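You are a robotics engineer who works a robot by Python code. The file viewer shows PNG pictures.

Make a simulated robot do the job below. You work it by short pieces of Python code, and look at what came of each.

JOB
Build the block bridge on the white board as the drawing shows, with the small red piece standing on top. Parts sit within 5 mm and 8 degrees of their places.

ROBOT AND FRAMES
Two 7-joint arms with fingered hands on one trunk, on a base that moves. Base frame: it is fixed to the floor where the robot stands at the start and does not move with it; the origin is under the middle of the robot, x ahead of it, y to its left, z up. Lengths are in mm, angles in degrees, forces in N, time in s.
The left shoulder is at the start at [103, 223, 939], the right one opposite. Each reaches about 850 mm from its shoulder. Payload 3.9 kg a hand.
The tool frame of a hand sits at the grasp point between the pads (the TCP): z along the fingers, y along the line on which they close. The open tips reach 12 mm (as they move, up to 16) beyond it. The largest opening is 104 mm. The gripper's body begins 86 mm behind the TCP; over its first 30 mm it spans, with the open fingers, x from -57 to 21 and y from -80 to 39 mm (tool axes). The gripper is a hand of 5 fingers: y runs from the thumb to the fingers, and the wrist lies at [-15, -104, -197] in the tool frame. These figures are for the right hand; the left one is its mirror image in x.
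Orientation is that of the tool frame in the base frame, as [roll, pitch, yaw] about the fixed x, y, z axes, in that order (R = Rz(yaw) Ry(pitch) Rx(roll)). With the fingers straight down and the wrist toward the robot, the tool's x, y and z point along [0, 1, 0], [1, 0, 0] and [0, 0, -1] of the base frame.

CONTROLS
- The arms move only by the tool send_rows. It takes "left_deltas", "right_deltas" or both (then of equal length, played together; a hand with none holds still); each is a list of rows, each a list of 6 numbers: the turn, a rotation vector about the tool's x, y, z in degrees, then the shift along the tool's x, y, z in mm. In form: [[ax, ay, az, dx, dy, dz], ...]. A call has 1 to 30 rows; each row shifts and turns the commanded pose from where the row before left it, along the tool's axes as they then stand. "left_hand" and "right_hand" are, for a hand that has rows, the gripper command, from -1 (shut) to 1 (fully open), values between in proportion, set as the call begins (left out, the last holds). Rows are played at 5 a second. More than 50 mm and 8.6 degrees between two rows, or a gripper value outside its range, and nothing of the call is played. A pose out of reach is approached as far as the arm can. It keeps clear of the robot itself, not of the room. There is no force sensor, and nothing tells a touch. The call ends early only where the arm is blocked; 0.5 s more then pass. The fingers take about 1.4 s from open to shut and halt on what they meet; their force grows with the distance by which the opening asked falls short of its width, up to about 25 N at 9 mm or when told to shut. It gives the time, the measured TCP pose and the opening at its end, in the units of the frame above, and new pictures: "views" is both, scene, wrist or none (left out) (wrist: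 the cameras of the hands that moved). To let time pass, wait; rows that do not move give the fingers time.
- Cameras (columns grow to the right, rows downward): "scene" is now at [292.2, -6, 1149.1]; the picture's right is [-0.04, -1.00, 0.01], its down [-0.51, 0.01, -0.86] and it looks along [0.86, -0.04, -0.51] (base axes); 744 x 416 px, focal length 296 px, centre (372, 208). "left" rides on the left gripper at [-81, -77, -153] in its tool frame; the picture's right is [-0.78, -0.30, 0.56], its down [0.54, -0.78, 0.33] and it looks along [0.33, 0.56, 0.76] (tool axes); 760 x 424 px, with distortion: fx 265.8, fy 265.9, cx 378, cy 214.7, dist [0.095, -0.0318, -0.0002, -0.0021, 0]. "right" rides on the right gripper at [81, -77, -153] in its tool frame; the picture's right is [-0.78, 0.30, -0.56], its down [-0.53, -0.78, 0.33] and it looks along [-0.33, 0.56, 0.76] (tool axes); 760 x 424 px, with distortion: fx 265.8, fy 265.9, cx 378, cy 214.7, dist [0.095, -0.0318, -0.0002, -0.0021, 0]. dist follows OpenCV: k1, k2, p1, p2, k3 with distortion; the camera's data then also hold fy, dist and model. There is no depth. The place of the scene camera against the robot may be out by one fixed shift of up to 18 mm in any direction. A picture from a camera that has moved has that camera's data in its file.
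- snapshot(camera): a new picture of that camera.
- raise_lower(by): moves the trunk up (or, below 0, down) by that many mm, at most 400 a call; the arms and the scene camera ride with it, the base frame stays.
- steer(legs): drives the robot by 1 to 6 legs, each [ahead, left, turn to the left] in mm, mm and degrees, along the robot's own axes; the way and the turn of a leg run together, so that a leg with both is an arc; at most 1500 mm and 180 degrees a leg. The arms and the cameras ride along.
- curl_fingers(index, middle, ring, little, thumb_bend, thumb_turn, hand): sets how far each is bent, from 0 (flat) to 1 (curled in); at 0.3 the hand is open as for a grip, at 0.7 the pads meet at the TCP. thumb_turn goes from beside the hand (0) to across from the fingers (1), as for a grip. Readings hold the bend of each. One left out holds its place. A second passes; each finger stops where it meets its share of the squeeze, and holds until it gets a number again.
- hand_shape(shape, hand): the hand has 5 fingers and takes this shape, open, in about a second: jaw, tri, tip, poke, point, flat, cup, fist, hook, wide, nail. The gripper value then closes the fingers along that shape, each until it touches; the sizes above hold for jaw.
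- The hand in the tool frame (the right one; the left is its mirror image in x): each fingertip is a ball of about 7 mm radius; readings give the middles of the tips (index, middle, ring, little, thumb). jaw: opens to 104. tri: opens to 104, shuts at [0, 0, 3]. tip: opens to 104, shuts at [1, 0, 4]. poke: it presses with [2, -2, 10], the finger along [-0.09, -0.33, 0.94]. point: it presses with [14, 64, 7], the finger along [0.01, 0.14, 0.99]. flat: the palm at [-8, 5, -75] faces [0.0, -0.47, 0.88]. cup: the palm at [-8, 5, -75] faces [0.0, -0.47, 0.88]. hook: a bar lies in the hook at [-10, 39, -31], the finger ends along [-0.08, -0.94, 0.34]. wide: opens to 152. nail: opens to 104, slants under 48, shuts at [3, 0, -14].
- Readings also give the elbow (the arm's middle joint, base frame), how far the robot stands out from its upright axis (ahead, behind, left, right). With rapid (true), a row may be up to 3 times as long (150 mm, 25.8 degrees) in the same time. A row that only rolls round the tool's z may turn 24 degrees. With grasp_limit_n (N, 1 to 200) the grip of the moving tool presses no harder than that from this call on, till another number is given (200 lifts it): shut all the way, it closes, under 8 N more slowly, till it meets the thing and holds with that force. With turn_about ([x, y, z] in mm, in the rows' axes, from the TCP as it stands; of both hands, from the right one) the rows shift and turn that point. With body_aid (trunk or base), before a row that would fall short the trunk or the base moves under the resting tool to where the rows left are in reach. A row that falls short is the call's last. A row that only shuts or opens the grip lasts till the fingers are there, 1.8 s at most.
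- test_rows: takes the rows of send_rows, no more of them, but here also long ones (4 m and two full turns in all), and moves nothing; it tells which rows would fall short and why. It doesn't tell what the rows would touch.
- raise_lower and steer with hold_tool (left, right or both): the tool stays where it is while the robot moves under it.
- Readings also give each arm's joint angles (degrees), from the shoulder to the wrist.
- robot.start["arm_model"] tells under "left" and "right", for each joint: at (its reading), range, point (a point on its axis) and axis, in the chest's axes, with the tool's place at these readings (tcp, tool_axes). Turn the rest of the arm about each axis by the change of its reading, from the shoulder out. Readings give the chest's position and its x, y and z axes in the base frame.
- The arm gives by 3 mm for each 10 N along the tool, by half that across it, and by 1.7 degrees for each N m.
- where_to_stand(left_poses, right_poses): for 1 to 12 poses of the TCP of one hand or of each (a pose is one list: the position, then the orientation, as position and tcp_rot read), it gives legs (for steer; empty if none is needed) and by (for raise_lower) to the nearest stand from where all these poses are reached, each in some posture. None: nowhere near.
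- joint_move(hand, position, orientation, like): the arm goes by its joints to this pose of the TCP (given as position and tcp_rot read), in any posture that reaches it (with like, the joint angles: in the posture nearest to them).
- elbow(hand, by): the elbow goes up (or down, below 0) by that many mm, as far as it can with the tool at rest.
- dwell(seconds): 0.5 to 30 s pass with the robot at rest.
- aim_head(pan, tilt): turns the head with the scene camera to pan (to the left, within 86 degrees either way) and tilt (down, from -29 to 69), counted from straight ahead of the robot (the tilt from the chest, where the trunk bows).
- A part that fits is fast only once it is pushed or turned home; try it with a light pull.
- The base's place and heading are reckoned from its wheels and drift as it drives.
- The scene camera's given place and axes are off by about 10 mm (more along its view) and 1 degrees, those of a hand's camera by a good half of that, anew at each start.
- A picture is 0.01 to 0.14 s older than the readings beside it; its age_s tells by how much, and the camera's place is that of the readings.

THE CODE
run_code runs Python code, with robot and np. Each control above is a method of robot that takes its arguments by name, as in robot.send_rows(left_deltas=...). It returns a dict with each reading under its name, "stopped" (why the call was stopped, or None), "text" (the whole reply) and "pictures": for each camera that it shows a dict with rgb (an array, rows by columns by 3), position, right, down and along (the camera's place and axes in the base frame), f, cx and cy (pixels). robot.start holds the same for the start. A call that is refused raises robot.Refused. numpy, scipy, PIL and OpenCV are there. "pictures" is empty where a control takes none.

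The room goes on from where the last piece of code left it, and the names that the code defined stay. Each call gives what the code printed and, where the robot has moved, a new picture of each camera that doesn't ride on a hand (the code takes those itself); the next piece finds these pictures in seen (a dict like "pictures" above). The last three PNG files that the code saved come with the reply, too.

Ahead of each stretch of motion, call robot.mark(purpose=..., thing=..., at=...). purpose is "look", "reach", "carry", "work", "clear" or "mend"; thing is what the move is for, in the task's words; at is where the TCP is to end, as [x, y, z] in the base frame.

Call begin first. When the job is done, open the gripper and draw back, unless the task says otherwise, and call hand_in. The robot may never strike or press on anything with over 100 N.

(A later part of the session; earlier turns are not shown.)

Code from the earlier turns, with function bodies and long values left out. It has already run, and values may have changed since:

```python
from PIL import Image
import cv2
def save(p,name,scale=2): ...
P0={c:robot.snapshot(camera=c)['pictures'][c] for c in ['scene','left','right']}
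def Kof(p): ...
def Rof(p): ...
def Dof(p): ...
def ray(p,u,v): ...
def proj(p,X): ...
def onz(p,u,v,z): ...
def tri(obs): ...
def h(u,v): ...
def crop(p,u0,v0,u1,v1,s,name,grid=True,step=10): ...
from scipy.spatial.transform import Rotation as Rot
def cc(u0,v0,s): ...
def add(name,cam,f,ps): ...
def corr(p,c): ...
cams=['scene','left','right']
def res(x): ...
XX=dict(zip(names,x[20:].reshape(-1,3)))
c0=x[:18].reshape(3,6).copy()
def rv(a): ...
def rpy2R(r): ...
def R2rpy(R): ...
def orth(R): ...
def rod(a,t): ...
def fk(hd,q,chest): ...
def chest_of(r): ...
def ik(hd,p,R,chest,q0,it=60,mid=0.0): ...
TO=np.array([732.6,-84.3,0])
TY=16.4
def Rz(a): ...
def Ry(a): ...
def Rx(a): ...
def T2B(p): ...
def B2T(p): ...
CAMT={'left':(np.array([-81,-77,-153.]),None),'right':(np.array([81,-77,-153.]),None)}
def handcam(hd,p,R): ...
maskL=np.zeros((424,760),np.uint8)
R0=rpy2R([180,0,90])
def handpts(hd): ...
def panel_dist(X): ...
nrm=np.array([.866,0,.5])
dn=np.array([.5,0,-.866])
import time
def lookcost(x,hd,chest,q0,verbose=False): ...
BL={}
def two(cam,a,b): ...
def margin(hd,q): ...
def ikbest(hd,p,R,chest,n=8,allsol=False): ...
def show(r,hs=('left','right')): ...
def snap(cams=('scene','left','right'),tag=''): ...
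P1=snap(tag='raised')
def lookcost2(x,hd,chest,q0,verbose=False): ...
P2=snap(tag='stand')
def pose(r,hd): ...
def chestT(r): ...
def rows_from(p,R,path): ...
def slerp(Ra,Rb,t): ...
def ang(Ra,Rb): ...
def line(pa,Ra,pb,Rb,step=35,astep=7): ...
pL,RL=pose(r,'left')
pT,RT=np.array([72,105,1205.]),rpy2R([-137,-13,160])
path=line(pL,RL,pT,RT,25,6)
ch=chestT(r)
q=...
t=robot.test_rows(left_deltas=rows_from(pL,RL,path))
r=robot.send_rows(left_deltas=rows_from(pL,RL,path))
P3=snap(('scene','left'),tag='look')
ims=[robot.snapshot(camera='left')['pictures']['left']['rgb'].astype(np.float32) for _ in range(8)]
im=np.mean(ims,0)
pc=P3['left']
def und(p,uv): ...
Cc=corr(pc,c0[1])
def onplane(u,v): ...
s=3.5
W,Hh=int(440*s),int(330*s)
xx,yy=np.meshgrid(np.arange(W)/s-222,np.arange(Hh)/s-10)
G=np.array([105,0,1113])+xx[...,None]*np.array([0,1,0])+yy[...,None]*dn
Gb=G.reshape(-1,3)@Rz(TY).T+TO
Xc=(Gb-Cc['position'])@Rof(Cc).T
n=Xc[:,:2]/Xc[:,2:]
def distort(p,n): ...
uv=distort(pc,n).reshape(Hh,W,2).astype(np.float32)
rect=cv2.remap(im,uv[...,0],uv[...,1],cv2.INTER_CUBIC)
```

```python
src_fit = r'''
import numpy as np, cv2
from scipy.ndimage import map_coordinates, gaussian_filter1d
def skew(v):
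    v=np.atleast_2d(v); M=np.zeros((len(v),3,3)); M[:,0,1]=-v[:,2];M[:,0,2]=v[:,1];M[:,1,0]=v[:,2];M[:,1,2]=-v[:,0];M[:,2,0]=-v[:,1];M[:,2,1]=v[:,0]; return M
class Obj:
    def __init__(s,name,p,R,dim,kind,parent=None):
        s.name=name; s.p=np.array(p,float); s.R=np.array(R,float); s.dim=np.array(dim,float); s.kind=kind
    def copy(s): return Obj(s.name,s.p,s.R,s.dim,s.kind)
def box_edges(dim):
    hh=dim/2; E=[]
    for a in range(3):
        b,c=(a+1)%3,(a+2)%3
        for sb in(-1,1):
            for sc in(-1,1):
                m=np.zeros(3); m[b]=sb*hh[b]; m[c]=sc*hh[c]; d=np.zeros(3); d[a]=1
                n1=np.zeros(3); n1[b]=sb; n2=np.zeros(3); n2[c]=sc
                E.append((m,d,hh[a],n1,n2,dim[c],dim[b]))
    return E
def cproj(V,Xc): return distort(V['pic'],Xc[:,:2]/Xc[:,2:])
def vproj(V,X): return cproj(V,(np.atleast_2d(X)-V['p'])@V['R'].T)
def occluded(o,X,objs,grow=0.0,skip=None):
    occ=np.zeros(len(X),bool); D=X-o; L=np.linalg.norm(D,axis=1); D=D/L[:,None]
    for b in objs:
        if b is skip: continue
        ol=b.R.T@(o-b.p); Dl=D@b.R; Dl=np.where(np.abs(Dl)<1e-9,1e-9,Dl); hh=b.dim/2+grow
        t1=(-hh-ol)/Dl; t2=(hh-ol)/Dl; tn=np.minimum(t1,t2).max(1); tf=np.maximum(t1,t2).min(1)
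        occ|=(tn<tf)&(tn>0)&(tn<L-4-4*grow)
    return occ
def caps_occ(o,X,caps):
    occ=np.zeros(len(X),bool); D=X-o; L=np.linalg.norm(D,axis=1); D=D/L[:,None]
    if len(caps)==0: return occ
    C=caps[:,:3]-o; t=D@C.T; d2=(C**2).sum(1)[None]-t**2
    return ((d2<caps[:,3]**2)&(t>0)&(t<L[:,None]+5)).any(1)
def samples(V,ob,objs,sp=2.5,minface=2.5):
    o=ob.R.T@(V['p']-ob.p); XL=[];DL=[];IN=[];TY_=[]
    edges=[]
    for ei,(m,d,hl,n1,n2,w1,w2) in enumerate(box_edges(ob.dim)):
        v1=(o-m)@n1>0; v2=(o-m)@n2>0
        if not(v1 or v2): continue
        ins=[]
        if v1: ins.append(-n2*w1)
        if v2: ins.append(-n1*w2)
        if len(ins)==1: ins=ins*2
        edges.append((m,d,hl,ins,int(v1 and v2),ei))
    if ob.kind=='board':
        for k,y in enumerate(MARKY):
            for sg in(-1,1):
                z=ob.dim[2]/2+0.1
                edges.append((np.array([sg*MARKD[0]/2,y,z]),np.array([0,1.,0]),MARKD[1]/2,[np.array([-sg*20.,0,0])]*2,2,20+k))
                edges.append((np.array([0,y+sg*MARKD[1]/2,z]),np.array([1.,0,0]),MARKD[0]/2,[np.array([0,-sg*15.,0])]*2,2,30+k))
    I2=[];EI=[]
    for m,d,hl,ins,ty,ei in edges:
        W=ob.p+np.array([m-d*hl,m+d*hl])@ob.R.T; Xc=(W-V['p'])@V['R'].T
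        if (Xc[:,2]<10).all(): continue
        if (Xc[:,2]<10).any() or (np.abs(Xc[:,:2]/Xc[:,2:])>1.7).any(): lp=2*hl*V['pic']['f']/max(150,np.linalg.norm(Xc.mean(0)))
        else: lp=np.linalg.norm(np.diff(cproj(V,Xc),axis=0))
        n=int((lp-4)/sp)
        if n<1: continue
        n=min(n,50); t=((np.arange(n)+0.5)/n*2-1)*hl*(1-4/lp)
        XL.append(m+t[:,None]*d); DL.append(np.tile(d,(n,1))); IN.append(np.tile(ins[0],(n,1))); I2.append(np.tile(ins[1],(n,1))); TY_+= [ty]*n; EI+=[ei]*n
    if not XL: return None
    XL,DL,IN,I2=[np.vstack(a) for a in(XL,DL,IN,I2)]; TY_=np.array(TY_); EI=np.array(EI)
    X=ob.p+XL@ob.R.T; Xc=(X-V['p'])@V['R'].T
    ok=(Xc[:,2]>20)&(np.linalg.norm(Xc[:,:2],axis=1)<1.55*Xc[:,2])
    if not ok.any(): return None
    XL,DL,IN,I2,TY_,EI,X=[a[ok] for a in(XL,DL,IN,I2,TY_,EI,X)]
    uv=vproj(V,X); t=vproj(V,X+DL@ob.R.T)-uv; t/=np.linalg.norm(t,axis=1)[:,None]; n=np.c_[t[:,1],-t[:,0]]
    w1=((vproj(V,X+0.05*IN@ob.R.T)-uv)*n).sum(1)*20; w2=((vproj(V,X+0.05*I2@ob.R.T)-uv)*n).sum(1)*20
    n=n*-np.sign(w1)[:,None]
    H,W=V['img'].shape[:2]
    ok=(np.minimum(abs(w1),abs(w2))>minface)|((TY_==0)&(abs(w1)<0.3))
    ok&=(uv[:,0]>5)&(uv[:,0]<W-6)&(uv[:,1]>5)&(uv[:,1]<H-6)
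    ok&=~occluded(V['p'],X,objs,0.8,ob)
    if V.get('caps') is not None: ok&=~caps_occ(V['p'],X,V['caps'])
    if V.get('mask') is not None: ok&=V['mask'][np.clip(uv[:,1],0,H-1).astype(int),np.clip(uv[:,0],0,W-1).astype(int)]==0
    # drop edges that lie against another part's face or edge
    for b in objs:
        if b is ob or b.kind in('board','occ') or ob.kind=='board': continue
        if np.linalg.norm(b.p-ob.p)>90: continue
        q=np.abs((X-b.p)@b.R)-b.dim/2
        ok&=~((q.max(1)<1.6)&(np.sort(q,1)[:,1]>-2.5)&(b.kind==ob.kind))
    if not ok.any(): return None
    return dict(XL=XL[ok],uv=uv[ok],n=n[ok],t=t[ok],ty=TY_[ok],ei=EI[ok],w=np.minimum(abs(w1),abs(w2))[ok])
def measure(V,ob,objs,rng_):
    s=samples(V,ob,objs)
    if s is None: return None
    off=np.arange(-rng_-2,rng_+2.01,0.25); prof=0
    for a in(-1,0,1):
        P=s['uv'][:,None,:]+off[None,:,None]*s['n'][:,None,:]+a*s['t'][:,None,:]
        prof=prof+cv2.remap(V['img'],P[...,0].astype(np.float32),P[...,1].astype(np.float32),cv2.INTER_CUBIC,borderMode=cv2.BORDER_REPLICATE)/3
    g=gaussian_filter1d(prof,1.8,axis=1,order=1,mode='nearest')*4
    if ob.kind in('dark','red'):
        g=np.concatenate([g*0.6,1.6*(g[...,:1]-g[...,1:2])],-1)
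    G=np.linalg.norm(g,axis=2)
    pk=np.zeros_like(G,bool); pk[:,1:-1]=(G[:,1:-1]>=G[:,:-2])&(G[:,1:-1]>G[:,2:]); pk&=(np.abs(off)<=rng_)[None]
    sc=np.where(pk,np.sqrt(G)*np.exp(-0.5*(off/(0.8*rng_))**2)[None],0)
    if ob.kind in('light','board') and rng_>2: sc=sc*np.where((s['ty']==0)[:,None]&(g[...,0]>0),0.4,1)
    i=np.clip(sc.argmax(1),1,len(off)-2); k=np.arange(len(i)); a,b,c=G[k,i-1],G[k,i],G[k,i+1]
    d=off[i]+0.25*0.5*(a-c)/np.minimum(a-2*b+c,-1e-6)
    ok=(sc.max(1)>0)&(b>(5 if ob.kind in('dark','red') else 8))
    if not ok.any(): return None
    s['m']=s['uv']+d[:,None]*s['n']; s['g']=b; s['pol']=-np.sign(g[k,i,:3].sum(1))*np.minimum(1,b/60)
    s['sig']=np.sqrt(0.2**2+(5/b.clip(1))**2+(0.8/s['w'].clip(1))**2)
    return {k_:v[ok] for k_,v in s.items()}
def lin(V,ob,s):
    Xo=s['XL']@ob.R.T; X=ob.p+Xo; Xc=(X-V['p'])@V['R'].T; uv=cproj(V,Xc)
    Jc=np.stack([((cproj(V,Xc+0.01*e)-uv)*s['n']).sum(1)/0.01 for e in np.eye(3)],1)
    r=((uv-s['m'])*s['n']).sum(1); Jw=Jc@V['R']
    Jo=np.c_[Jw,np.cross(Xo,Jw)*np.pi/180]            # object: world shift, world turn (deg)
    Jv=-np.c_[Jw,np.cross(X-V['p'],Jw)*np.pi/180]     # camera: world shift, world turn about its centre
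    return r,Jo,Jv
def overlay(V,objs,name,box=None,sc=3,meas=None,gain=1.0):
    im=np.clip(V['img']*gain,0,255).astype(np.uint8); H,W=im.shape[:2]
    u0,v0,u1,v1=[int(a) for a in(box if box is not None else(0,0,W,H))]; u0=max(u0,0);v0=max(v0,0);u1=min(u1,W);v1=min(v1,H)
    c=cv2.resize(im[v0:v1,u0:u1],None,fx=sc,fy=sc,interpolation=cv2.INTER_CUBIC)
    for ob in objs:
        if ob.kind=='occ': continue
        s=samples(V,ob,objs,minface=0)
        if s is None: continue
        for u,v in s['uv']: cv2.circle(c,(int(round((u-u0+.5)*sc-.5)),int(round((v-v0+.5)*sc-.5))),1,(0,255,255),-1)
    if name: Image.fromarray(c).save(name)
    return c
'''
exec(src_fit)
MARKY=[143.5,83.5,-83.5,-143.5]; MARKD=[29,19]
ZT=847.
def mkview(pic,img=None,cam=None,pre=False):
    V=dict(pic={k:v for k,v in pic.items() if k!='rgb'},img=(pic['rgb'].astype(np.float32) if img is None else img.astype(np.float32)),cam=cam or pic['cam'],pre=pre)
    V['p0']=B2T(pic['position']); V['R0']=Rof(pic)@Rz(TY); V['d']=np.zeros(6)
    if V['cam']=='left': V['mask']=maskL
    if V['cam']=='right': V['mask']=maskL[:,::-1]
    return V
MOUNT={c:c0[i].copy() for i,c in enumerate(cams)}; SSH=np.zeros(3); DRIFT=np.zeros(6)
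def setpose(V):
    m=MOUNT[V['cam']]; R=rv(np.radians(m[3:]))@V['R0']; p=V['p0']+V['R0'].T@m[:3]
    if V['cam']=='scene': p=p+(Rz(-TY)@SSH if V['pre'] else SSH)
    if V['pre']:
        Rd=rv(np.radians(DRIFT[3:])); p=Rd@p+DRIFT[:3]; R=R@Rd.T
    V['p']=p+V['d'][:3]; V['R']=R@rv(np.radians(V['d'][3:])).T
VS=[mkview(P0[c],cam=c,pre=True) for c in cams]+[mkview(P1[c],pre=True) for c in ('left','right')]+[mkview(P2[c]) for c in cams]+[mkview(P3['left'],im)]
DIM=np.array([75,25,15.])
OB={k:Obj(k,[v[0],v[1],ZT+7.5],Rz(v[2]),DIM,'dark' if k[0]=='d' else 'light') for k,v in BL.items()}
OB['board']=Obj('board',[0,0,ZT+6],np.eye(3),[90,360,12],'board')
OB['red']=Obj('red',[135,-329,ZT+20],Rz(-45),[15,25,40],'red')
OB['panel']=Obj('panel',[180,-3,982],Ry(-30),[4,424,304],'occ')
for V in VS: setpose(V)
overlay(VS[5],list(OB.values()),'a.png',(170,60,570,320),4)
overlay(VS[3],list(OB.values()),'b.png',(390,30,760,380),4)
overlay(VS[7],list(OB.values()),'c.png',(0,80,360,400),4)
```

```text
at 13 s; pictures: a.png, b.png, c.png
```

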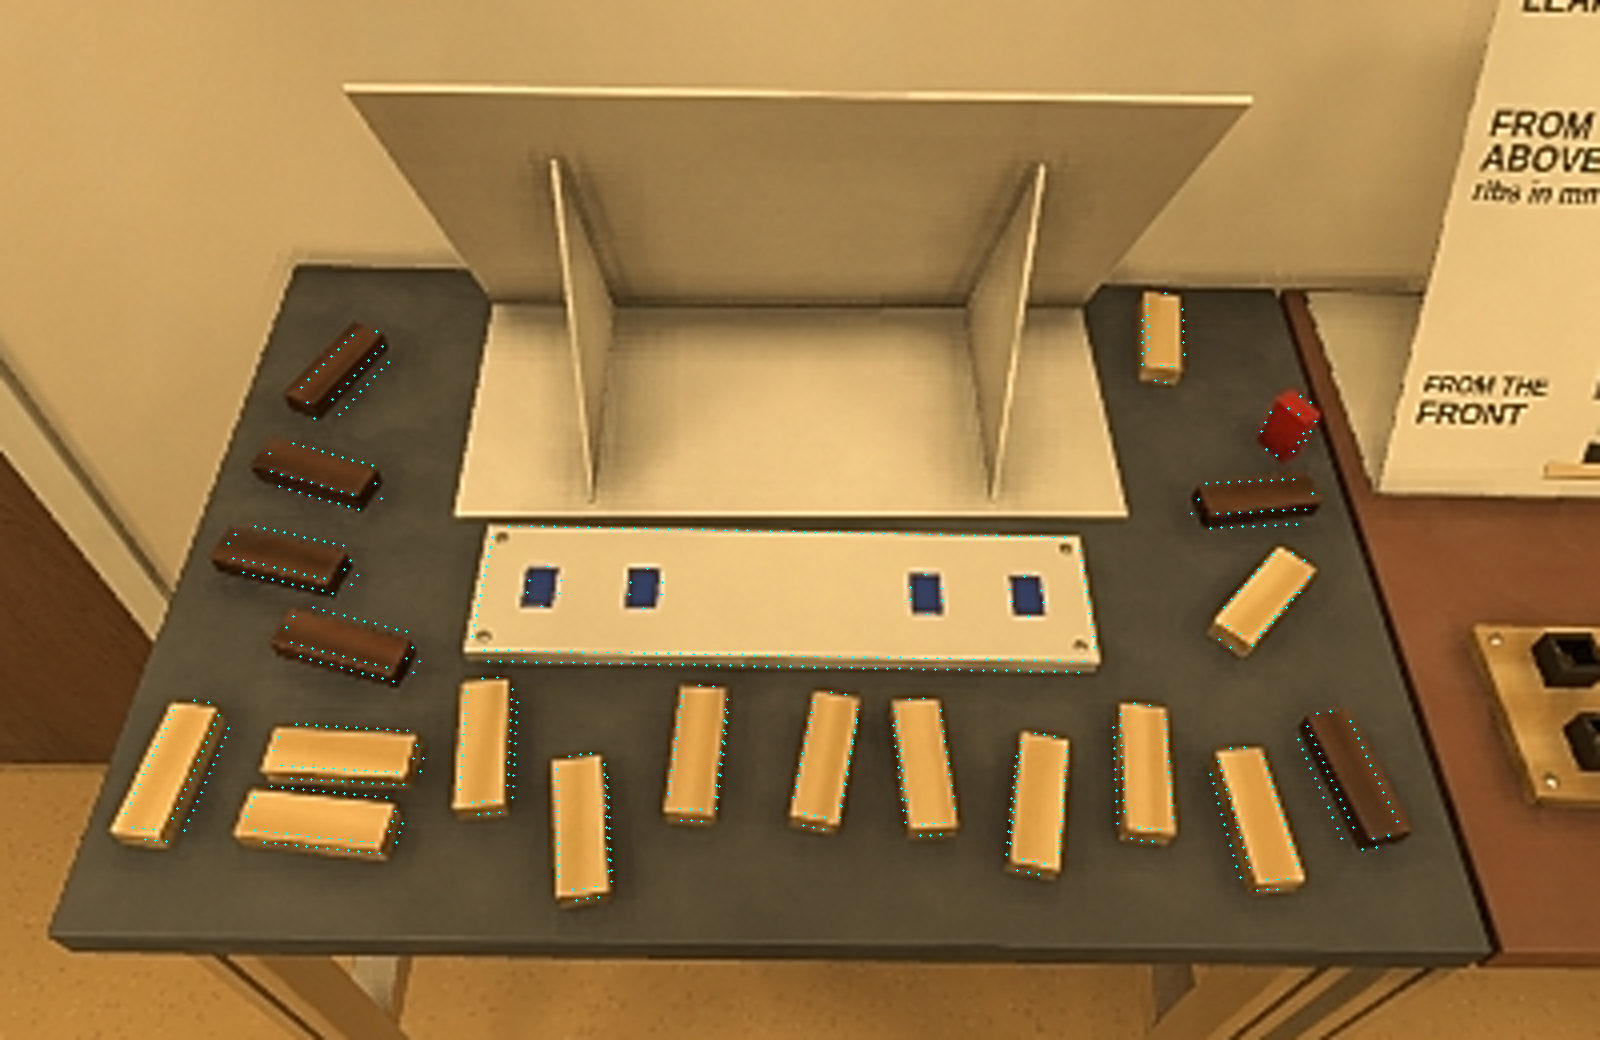

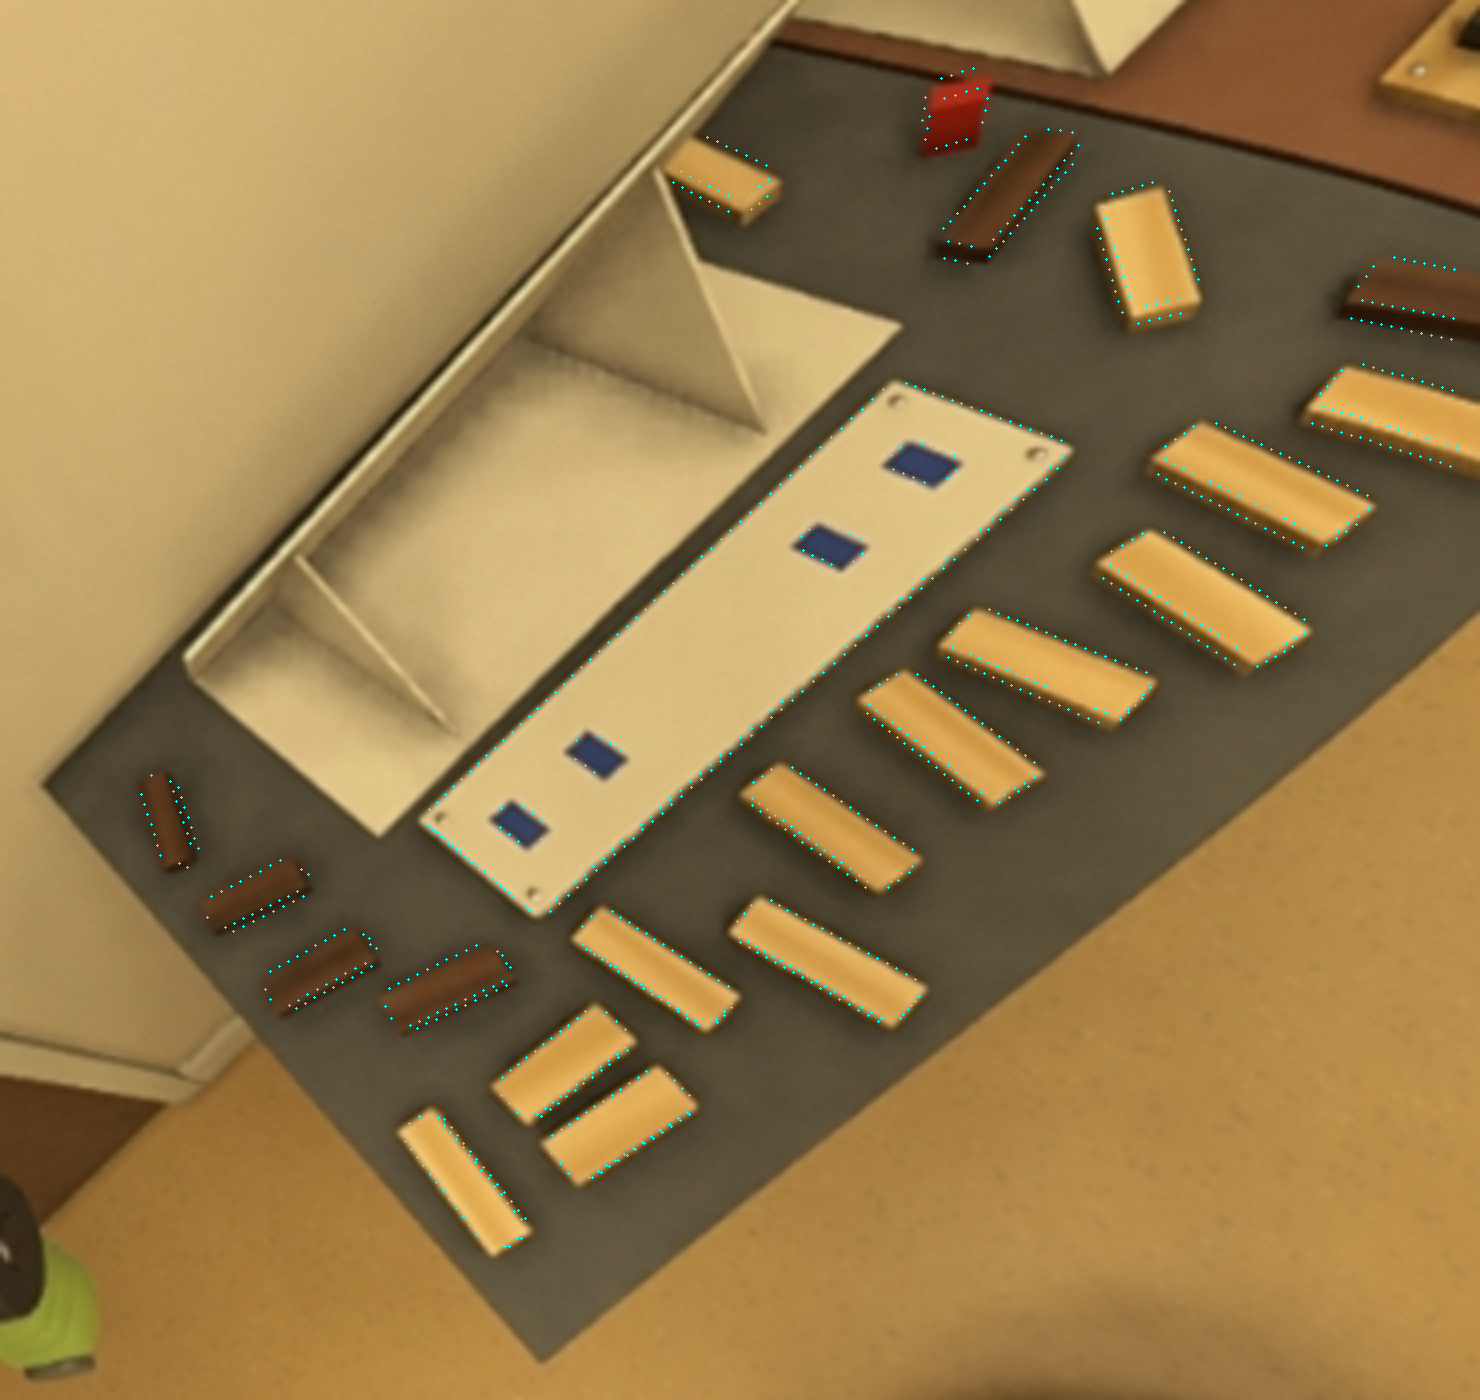

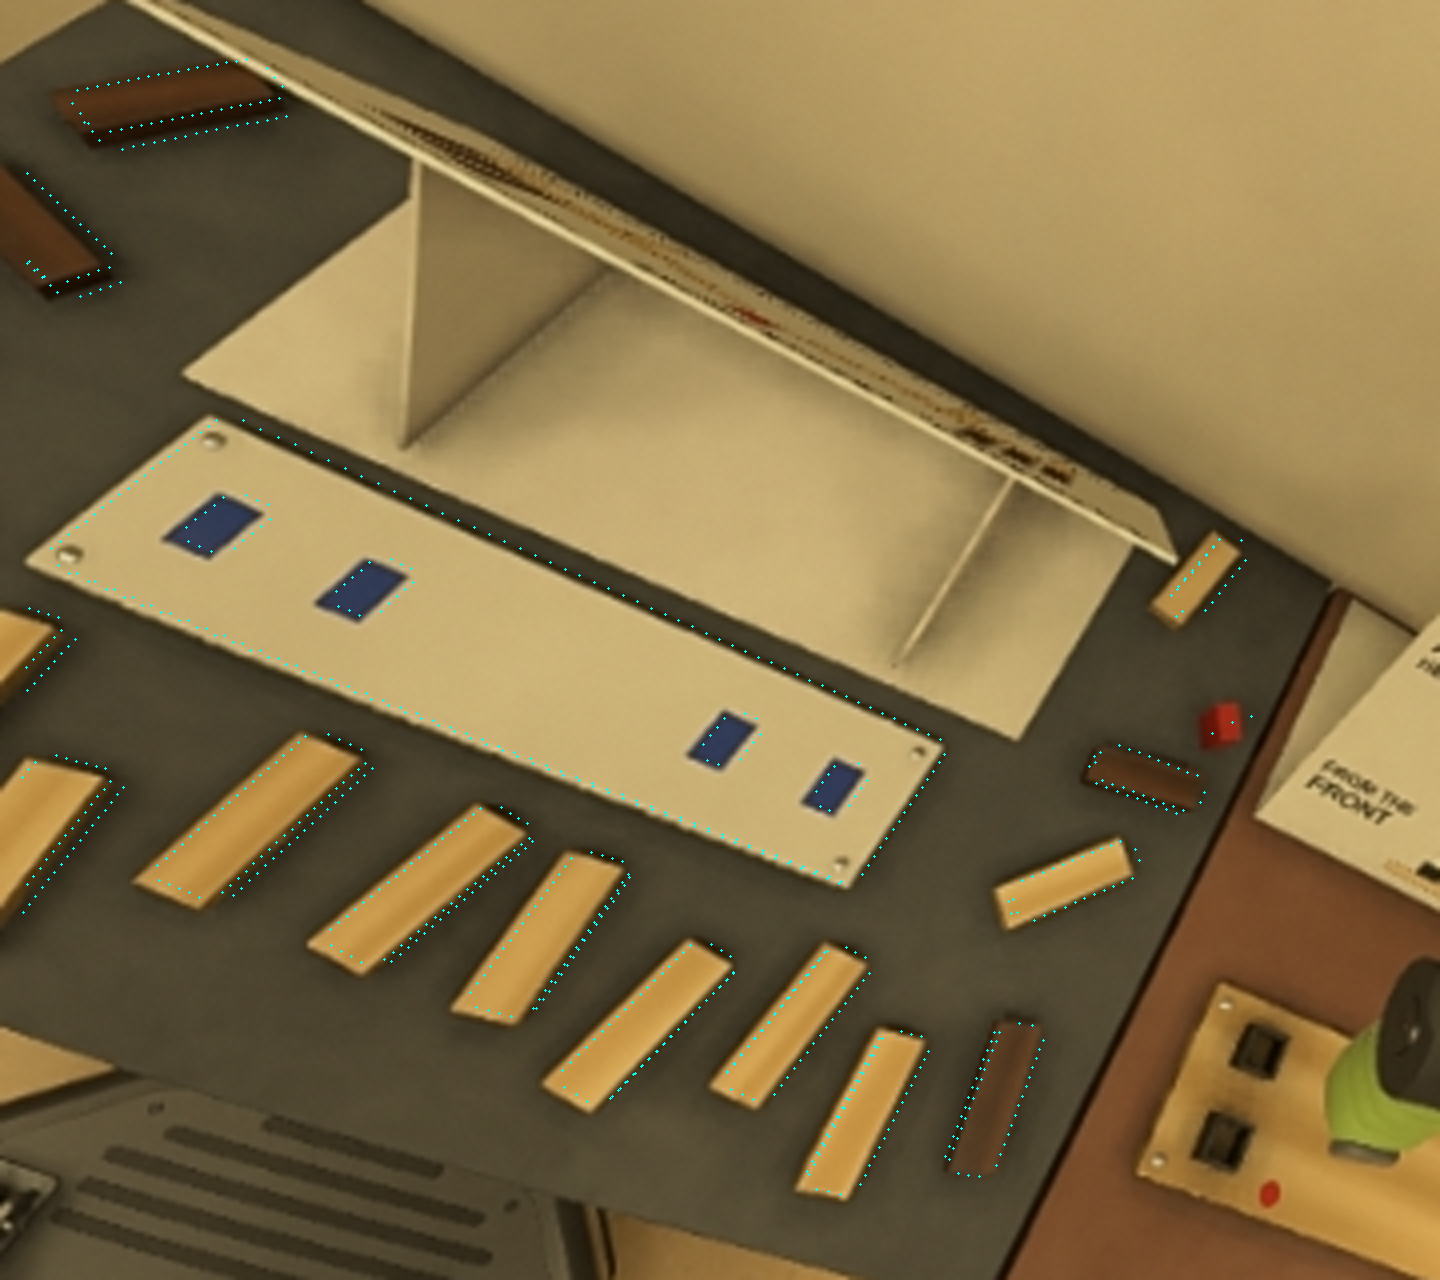

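```python
src_ba=r'''
def ba(views,iters,free_objs=None,calib=True,verbose=True,remeasure=True):
    global ZT,SSH,DRIFT,COV,IDX
    objs=[]
    for V in views:
        for o in V['objs']:
            if o.kind!='occ' and not any(o is a for a in objs): objs.append(o)
    fo=objs if free_objs is None else free_objs
    N=31; vi={}; oi={}
    for V in views: vi[id(V)]=N; N+=6
    for o in fo: oi[id(o)]=N; N+=6
    for rg in iters:
        for V in views:
            setpose(V)
            if remeasure or 'meas' not in V: V['meas']=[(o,measure(V,o,V['objs'],rg)) for o in V['objs'] if o.kind!='occ']
        for inner in range(4):
            Hm=np.zeros((N,N)); b=np.zeros(N)
            def addp(idx,J,r,sig):
                J=np.atleast_2d(J)/np.reshape(sig,(-1,1)); r=np.atleast_1d(r)/sig; idx=np.array(idx)
                Hm[np.ix_(idx,idx)]+=J.T@J; b[idx]+=J.T@r
            for V in views:
                setpose(V); ci=cams.index(V['cam']); allr=[]
                for o,s in V['meas']:
                    if s is None: continue
                    r,Jo,Jv=lin(V,o,s); r=r+EB[ci]*s['pol']; allr.append(r); s['r']=r
                    cs=max(0.35,rg/4) if inner>1 else rg/2
                    sig=s['sig']*2.5*np.sqrt(1+(r/cs)**2)*V.get('w',1)
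                    Js=[Jv[:,:3]@V['R0'].T,-Jv[:,3:]@V['R'].T,Jv,s['pol'][:,None]]; idx=list(range(6*ci,6*ci+6))+list(range(vi[id(V)],vi[id(V)]+6))+[28+ci]
                    if V['cam']=='scene': Js.append(Jv[:,:3]@(Rz(-TY) if V['pre'] else np.eye(3))); idx+=[18,19,20]
                    if V['pre']: Js.append(np.c_[Jv[:,:3],Jv[:,3:]+np.cross(V['p'],Jv[:,:3])*np.pi/180]); idx+=list(range(21,27))
                    if id(o) in oi: Js.append(Jo); idx+=list(range(oi[id(o)],oi[id(o)]+6))
                    addp(idx,np.hstack(Js),r,sig)
                V['rms']=np.median(np.abs(np.concatenate(allr))) if allr else 0; V['n']=sum(map(len,allr))
                k=vi[id(V)]; addp(range(k,k+6),np.eye(6),V['d'],np.array(V.get('sig',[0.7]*3+[0.12]*3)))
            for i,c in enumerate(cams): addp(range(6*i,6*i+6),np.eye(6),MOUNT[c],np.array([7,7,10,.8,.8,.8] if i==0 else [4,4,6,.5,.5,.5]))
            addp([18,19,20],np.eye(3),SSH,np.ones(3)*8); addp(range(21,27),np.eye(6),DRIFT,np.array([8,8,.3,.05,.05,.6])); addp([27],[[1]],ZT-847,np.array([20.])); addp([28,29,30],np.eye(3),EB,np.ones(3)*.3)
            for o in fo:
                k=oi[id(o)]
                if getattr(o,'zrel',None) is not None:
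                    addp([k+2,27],[[1,-1]],o.p[2]-ZT-o.zrel,np.array([getattr(o,'zs',0.05)]))
                    up=o.R[:,np.abs(o.R[2]).argmax()]; up=up*np.sign(up[2])
                    addp([k+3,k+4],np.eye(2),np.degrees([-up[1],up[0]]),np.ones(2)*getattr(o,'ts',0.03))
                if getattr(o,'prior',None) is not None:
                    pp,RR,sp,sr=o.prior; addp(range(k,k+6),np.eye(6),np.r_[o.p-pp,np.degrees(Rot.from_matrix(o.R@RR.T).as_rotvec())],np.r_[np.ones(3)*sp,np.ones(3)*sr])
                Hm[range(k,k+6),range(k,k+6)]+=0.005
            fr=np.arange(N) if calib else np.arange(31,N)
            dx=np.zeros(N); dx[fr]=-np.linalg.solve(Hm[np.ix_(fr,fr)],b[fr])
            for i,c in enumerate(cams): MOUNT[c]+=dx[6*i:6*i+6]
            SSH=SSH+dx[18:21]; DRIFT=DRIFT+dx[21:27]; ZT+=dx[27]; EB[:]+=dx[28:31]
            for V in views: V['d']=V['d']+dx[vi[id(V)]:vi[id(V)]+6]
            for o in fo: k=oi[id(o)]; o.p=o.p+dx[k:k+3]; o.R=rv(np.radians(dx[k+3:k+6]))@o.R
    for V in views: setpose(V)
    sd=np.zeros(N); sd[fr]=np.sqrt(np.diag(np.linalg.inv(Hm[np.ix_(fr,fr)])))
    for o in fo: o.sd=sd[oi[id(o)]:oi[id(o)]+6]
    if verbose:
        if calib:
            for i,c in enumerate(cams): print(c,MOUNT[c].round(2).tolist(),'sd',sd[6*i:6*i+6].round(2).tolist())
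            print('SSH',SSH,'drift',DRIFT.round(2).tolist(),'ZT %.2f +- %.2f'%(ZT,sd[27]),'EB',EB.round(2).tolist())
        for V in views[-verbose:] if verbose>1 else views: print(' ',V['cam'],V['pic'].get('tag'),'n',V['n'],'med %.2f'%V['rms'],V['d'].round(2).tolist())
'''
exec(src_ba)
EB=np.zeros(3)
for o in OB.values():
    o.zrel=o.dim[2]/2
for V in VS: V['objs']=list(OB.values())
t0=time.time()
ba(VS,[6,5,4,3,2,1.5]); print(time.time()-t0)
def yaw(o): return np.degrees(np.arctan2(o.R[1,0],o.R[0,0]))
for k,o in OB.items():
    if o.kind!='occ': print(k,o.p,'%.1f'%yaw(o),o.sd.round(2).tolist())
overlay(VS[5],list(OB.values()),'a.png',(170,60,570,320),4)
overlay(VS[3],list(OB.values()),'b.png',(390,30,760,380),4)
```

```text
scene [-0.33, -3.36, -6.27, 0.38, -1.19, 1.17] sd [5.31, 2.76, 3.17, 0.1, 0.14, 0.14]
left [3.65, -0.84, -3.38, 0.82, 0.2, 0.39] sd [1.91, 1.08, 1.61, 0.12, 0.09, 0.14]
right [1.8, 0.6, -5.82, 0.53, 0.12, -0.23] sd [1.32, 1.47, 2.23, 0.12, 0.1, 0.15]
SSH [-12.8   2.   -3.4] drift [-1.72, 1.05, -0.02, 0.01, -0.01, 0.34] ZT 850.16 +- 1.96 EB [0.03, 0.09, 0.05]
  scene None n 1180 med 0.14 [-0.31, -0.23, 0.18, 0.01, 0.02, -0.02]
  left None n 949 med 0.10 [0.27, 0.01, -0.55, 0.03, -0.02, 0.04]
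  right None n 955 med 0.13 [0.19, 0.32, -0.7, 0.02, 0.04, 0.02]
  left raised n 627 med 0.07 [-0.01, 0.2, 0.67, 0.01, -0.04, 0.04]
  right raised n 494 med 0.08 [-0.14, -0.29, 0.29, -0.02, -0.01, -0.09]
  scene stand n 744 med 0.12 [0.13, 0.32, -0.21, -0.03, -0.02, 0.03]
  left stand n 471 med 0.07 [-0.18, -0.31, -0.3, -0.05, 0.07, 0.03]
  right stand n 521 med 0.08 [-0.08, -0.06, 0.49, 0.01, -0.01, 0.04]
  left look n 495 med 0.08 [0.14, 0.04, 0.12, -0.02, -0.03, -0.05]
9.610849857330322
A [-128.6  321.1  857.7] -5.5 [1.29, 1.51, 1.96, 0.03, 0.03, 0.24]
B [-117.6  233.3  857.7] -92.0 [1.15, 1.49, 1.96, 0.03, 0.03, 0.25]
C [-155.7  236.9  857.7] -94.9 [1.16, 1.52, 1.96, 0.03, 0.03, 0.24]
D [-109.4  159.4  857.7] 6.4 [1.08, 1.48, 1.96, 0.03, 0.03, 0.27]
E [-155.4  102.3  857.7] 8.7 [1.04, 1.51, 1.96, 0.03, 0.03, 0.24]
F [-110.7   45.   857.7] -2.6 [1.03, 1.47, 1.96, 0.03, 0.03, 0.24]
G [-113.3  -24.3  857.7] -9.2 [1.04, 1.47, 1.96, 0.03, 0.03, 0.24]
H [-116.   -77.1  857.7] 4.9 [1.07, 1.48, 1.96, 0.03, 0.03, 0.25]
I [-136.2 -137.2  857.7] -10.0 [1.13, 1.5, 1.96, 0.03, 0.03, 0.28]
J [-116.2 -196.8  857.7] -5.5 [1.21, 1.5, 1.96, 0.03, 0.03, 0.31]
K [-142.1 -252.2  857.7] 5.4 [1.3, 1.53, 1.96, 0.03, 0.03, 0.38]
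M [  -1.2 -285.6  857.7] -42.3 [1.38, 1.48, 1.96, 0.03, 0.03, 0.42]
N [ 222.3 -259.8  857.7] -8.3 [1.41, 1.58, 1.96, 0.03, 0.03, 0.69]
d1 [169.3 303.1 857.7] -24.0 [1.34, 1.51, 1.96, 0.03, 0.03, 0.49]
d2 [ 78.7 294.7 857.7] -108.1 [1.26, 1.48, 1.96, 0.03, 0.03, 0.52]
d3 [ 10.5 299.1 857.7] -103.4 [1.26, 1.47, 1.96, 0.03, 0.03, 0.43]
d4 [-48.6 248.6 857.7] -105.3 [1.18, 1.47, 1.96, 0.03, 0.03, 0.36]
d5 [  76.6 -298.3  857.7] -79.2 [1.41, 1.52, 1.96, 0.03, 0.03, 0.85]
d6 [-116.4 -311.5  857.7] 12.7 [1.44, 1.53, 1.96, 0.03, 0.03, 0.54]
board [ -5.5  -0.2 856.2] 0.4 [1.03, 1.43, 1.96, 0.03, 0.03, 0.16]
red [ 128.5 -325.5  870.2] -54.7 [1.52, 1.54, 1.96, 0.03, 0.03, 3.83]
at 13 s; pictures: a.png, b.png
```

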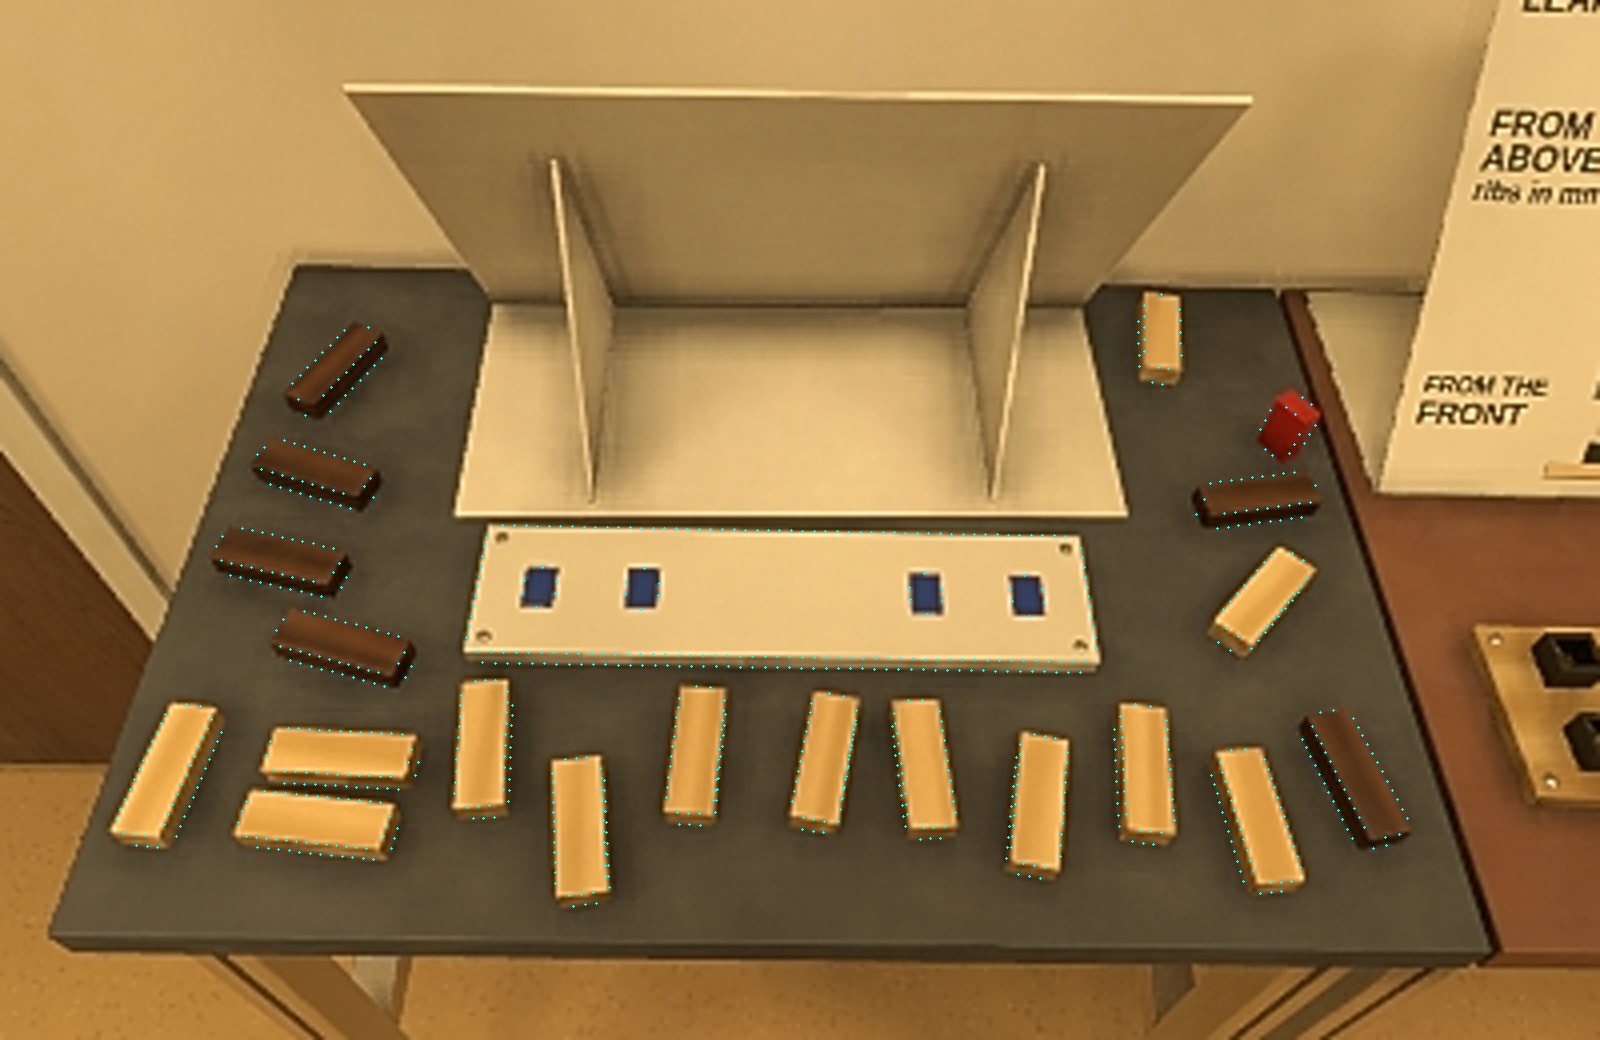

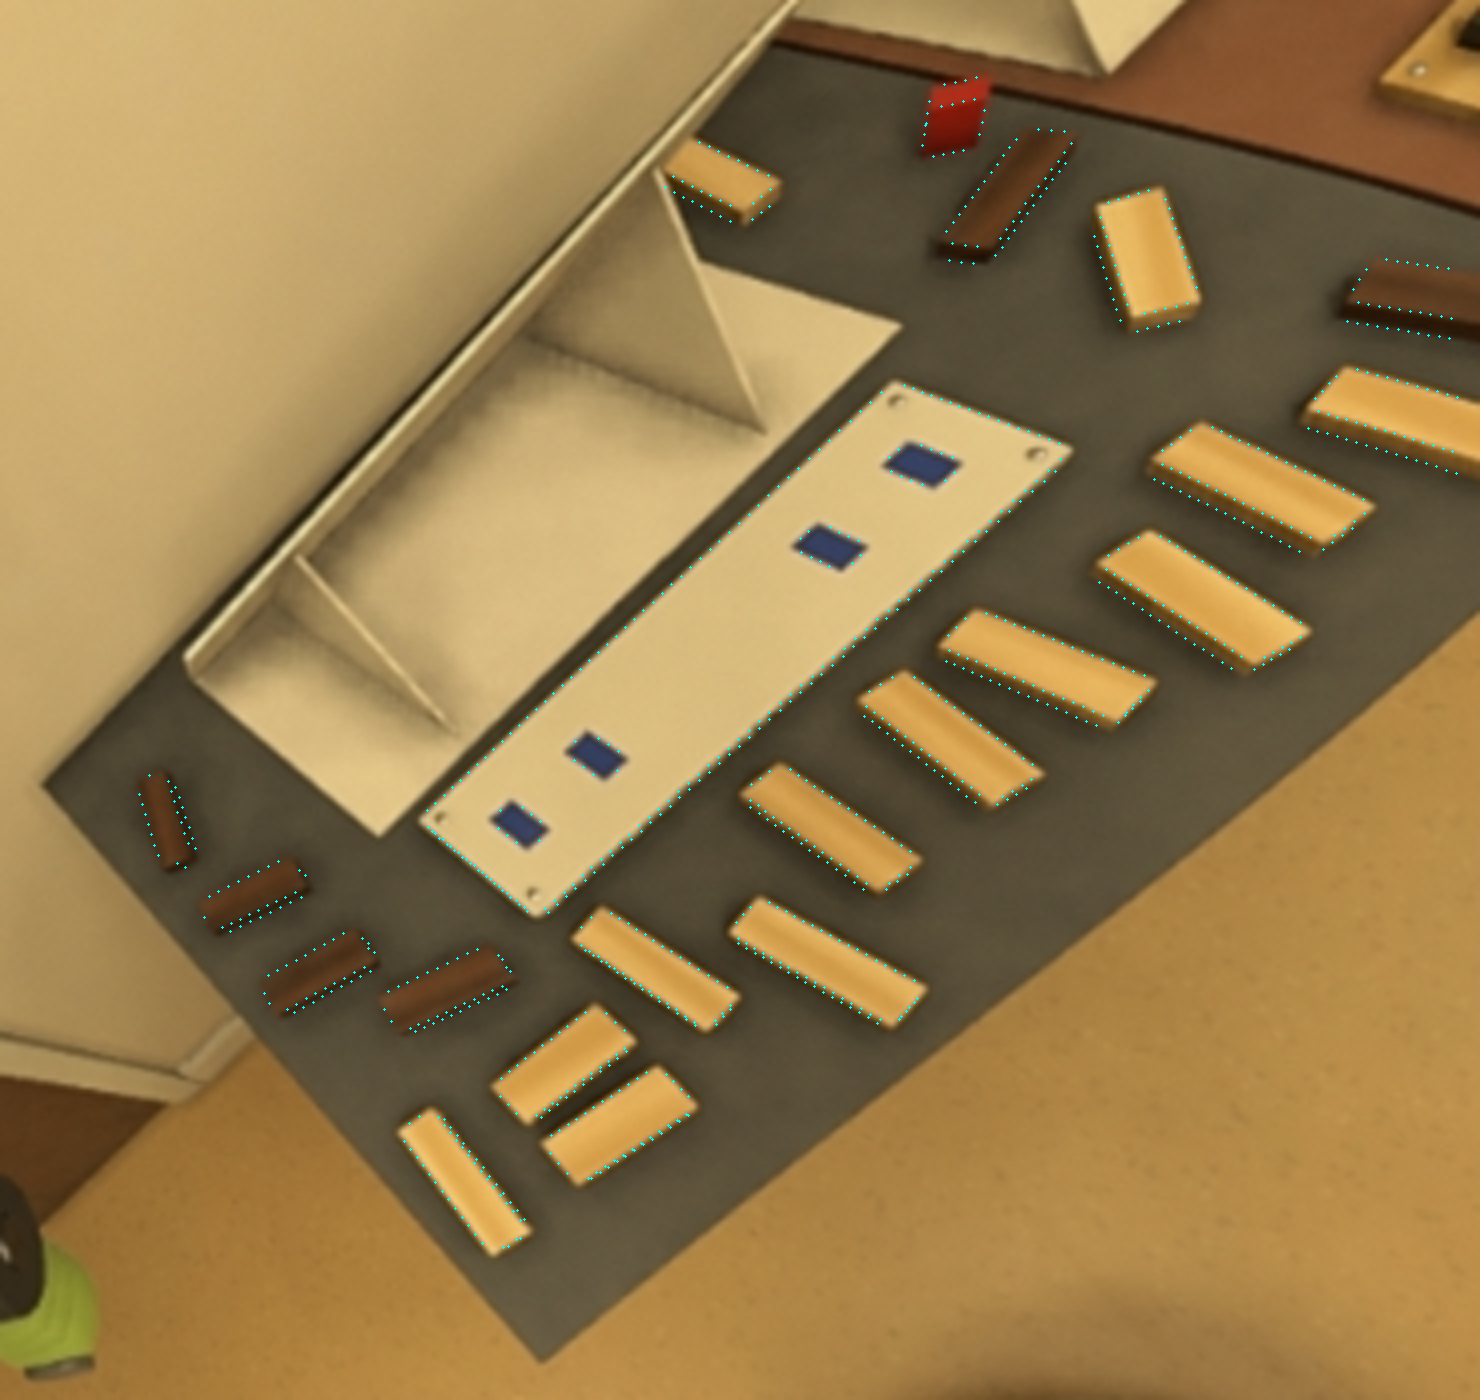

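```python
Z=np.array([0,0,1.])
def frame(y,z):
    y=np.array(y,float);z=np.array(z,float); z/=np.linalg.norm(z); y=y-z*(y@z); y/=np.linalg.norm(y); return np.c_[np.cross(y,z),y,z]
def dirv(a): return np.array([np.cos(np.radians(a)),np.sin(np.radians(a)),0])
def Rtool(hd,yawy,lean):
    # closing axis along yawy; lean>0: hand leans to its index side
    R=Rz(yawy)@R0; return R@Ry(-lean if hd=='right' else lean)
for hd in('left','right'):
    R=Rtool(hd,0,45); print(hd,R[:,2],(R@CAMT[hd][0]))
cands=[('right','N',82,45,-28),('right','M',48,45,-28),('right','d6',103,45,-28),('right','d5',11,15,-28),('right','red',35,0,0),
('left','A',-95,45,-28),('left','D',-84,45,-28),('left','d1',-114,45,-28),('left','d2',-18,-20,-28),('left','d3',-13,-20,-28),('left','d4',-15,-20,-28),('left','d2',-18,10,-28),
('left','B',-2,0,0),('left','C',-5,0,0),('left','C',-95,0,0),('left','E',-81,0,0),('left','F',-93,0,0),('left','G',-99,0,0),('right','G',81,0,0),('right','H',95,0,0),('right','I',80,0,0),('right','J',85,0,0),('right','K',95,0,0)]
places=[('right',[-5,-83,930],-45),('right',[-5,-143,930],-45),('left',[-5,143,930],-45),('right',[-5,-113,946],0),('left',[-5,113,946],0),('right',[-5,-143,1020],-75),('right',[-5,-103,1050],-45),('left',[-5,143,1020],70),('left',[-5,103,1050],70),('left',[-5,103,1050],-80),('left',[-5,-103,1050],70),('left',[-5,-143,1020],70),('left',[-5,-103,1050],-45),('left',[-5,-103,1050],-80),('right',[-5,53,990],0),('right',[-5,0,1060],0)]
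for hd,k,yy,ln,off in cands:
    row=[]
    for cz in(1258,1180,1100):
        chest=(np.array([-499,-2,cz]),np.eye(3)); s=ikbest(hd,OB[k].p+[0,0,3],Rtool(hd,yy,ln),chest,5); row.append('%4.0f'%s[0] if s else '  --')
        if cz==1180: qq=s[1].round(0) if s else None
    print(hd,k,yy,ln,*row,qq)
for hd,p,ln in places:
    row=[]
    for cz in(1258,1180,1100):
        chest=(np.array([-499,-2,cz]),np.eye(3)); s=ikbest(hd,p,Rtool(hd,0,ln),chest,5); row.append('%4.0f'%s[0] if s else '  --')
        if cz==1180: qq=s[1].round(0) if s else None
    print(hd,p,ln,*row,qq)
```

```text
left [ 0.   0.7 -0.7] [ -77.2 -164.3   51.7]
right [-0.  -0.7 -0.7] [-75.9 164.5  52. ]
right N 82 45   37   52   59 [ 55.  32. -48.  54. -91.  42.  77.]
right M 48 45   24   23   16 [  89.   62. -124.  121.    1.  -51.   43.]
right d6 103 45   38   28   21 [ 59.  91. -94. 116. -32.  25.  30.]
right d5 11 15   26   26   27 [  95.   49. -121.   96.   46.  -47.   57.]
right red 35 0   33   26   20 [  92.   47. -117.   65.  -56.   34.  146.]
left A -95 45   33   23   17 [ -16.   27.   30.  121.   81.  -83. -112.]
left D -84 45   19    8    0 [  65.   68. -105.  136.   -0.  -34.   12.]
left d1 -114 45   --   22   37 [ 66.  31. -55.  24. -62.  78.  27.]
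left d2 -18 -20   66   62   63 [ 65.  57. -78.  77. 102. -42.  -4.]
left d3 -13 -20   56   48   43 [ 67.  69. -86.  96.  91. -33.  15.]
left d4 -15 -20   40   32   27 [ 66.  73. -89. 112.  73. -32.  34.]
left d2 -18 10   58   50   46 [ 75.  56. -92.  94.  53. -48.  32.]
left B -2 0   16    7    2 [ 65.  70. -93. 137.  28. -68.  78.]
left C -5 0   11    1   -- [ 62.  75. -93. 143.  24. -66.  78.]
left C -95 0   36   29   25 [ 76.  73. -97. 115. 112. -53. -67.]
left E -81 0   27   19   15 [  76.   56. -100.  125.   80.  -41.  -14.]
left F -93 0   42   35   31 [  81.   40. -102.  109.   97.  -43.  -32.]
left G -99 0   48   41   37 [  82.   28. -102.  103.   98.  -43.  -32.]
right G 81 0   21   13    8 [  36.   28.  -47.  113. -118.   79.  159.]
right H 95 0   40   33   29 [  91.   43. -114.  111.  -72.   36.  138.]
right I 80 0   28   21   15 [  30.   49.  -42.  121. -104.   71.  151.]
right J 85 0   38   31   27 [  83.   65. -105.  113.  -72.   44.  130.]
right K 95 0   40   32   28 [ 76.  72. -97. 112. -65.  55. 110.]
right [-5, -83, 930] -45   36   29   25 [  92.   53. -116.  115.   28.  -22.  121.]
right [-5, -143, 930] -45   36   30   26 [  19.   38.  -17.  114. -122.   61. -134.]
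left [-5, 143, 930] -45   38   30   26 [ 16.  21.  -2. 114.  52. -77.  34.]
right [-5, -113, 946] 0   26   23   25 [  66.   37.  -69.  116. -140.   92. -111.]
left [-5, 113, 946] 0   31   28   28 [ 86.  40. -92. 116.  49. -80.  81.]
right [-5, -143, 1020] -75   40   33   29 [ 77.  69. -98. 111.  20.   9. 137.]
right [-5, -103, 1050] -45   27   25   27 [  43.   42.  -29.  119. -119.   70. -114.]
left [-5, 143, 1020] 70    6    6    6 [  34.  -11.  -39.   98.  -67. -109.  -25.]
left [-5, 103, 1050] 70    5    5    6 [ 115.   -8. -127.   93.   71. -110.   64.]
left [-5, 103, 1050] -80   37   30   27 [ 17.  15.   4. 114.  72. -67.  46.]
left [-5, -103, 1050] 70   --   --   -- None
left [-5, -143, 1020] 70   --   --   -- None
left [-5, -103, 1050] -45   35   34   35 [ 79.  25. -78. 110.  44. -59. 107.]
left [-5, -103, 1050] -80   40   33   30 [ 54.  30. -68. 111.  17. -27. 128.]
right [-5, 53, 990] 0   27   25   27 [ 119.    2. -121.   99.   76.  -60.  103.]
right [-5, 0, 1060] 0   24   26   29 [ 129.   12. -121.  105.   84.  -60.   94.]
at 13 s; pictures: none, as the robot has not moved
```

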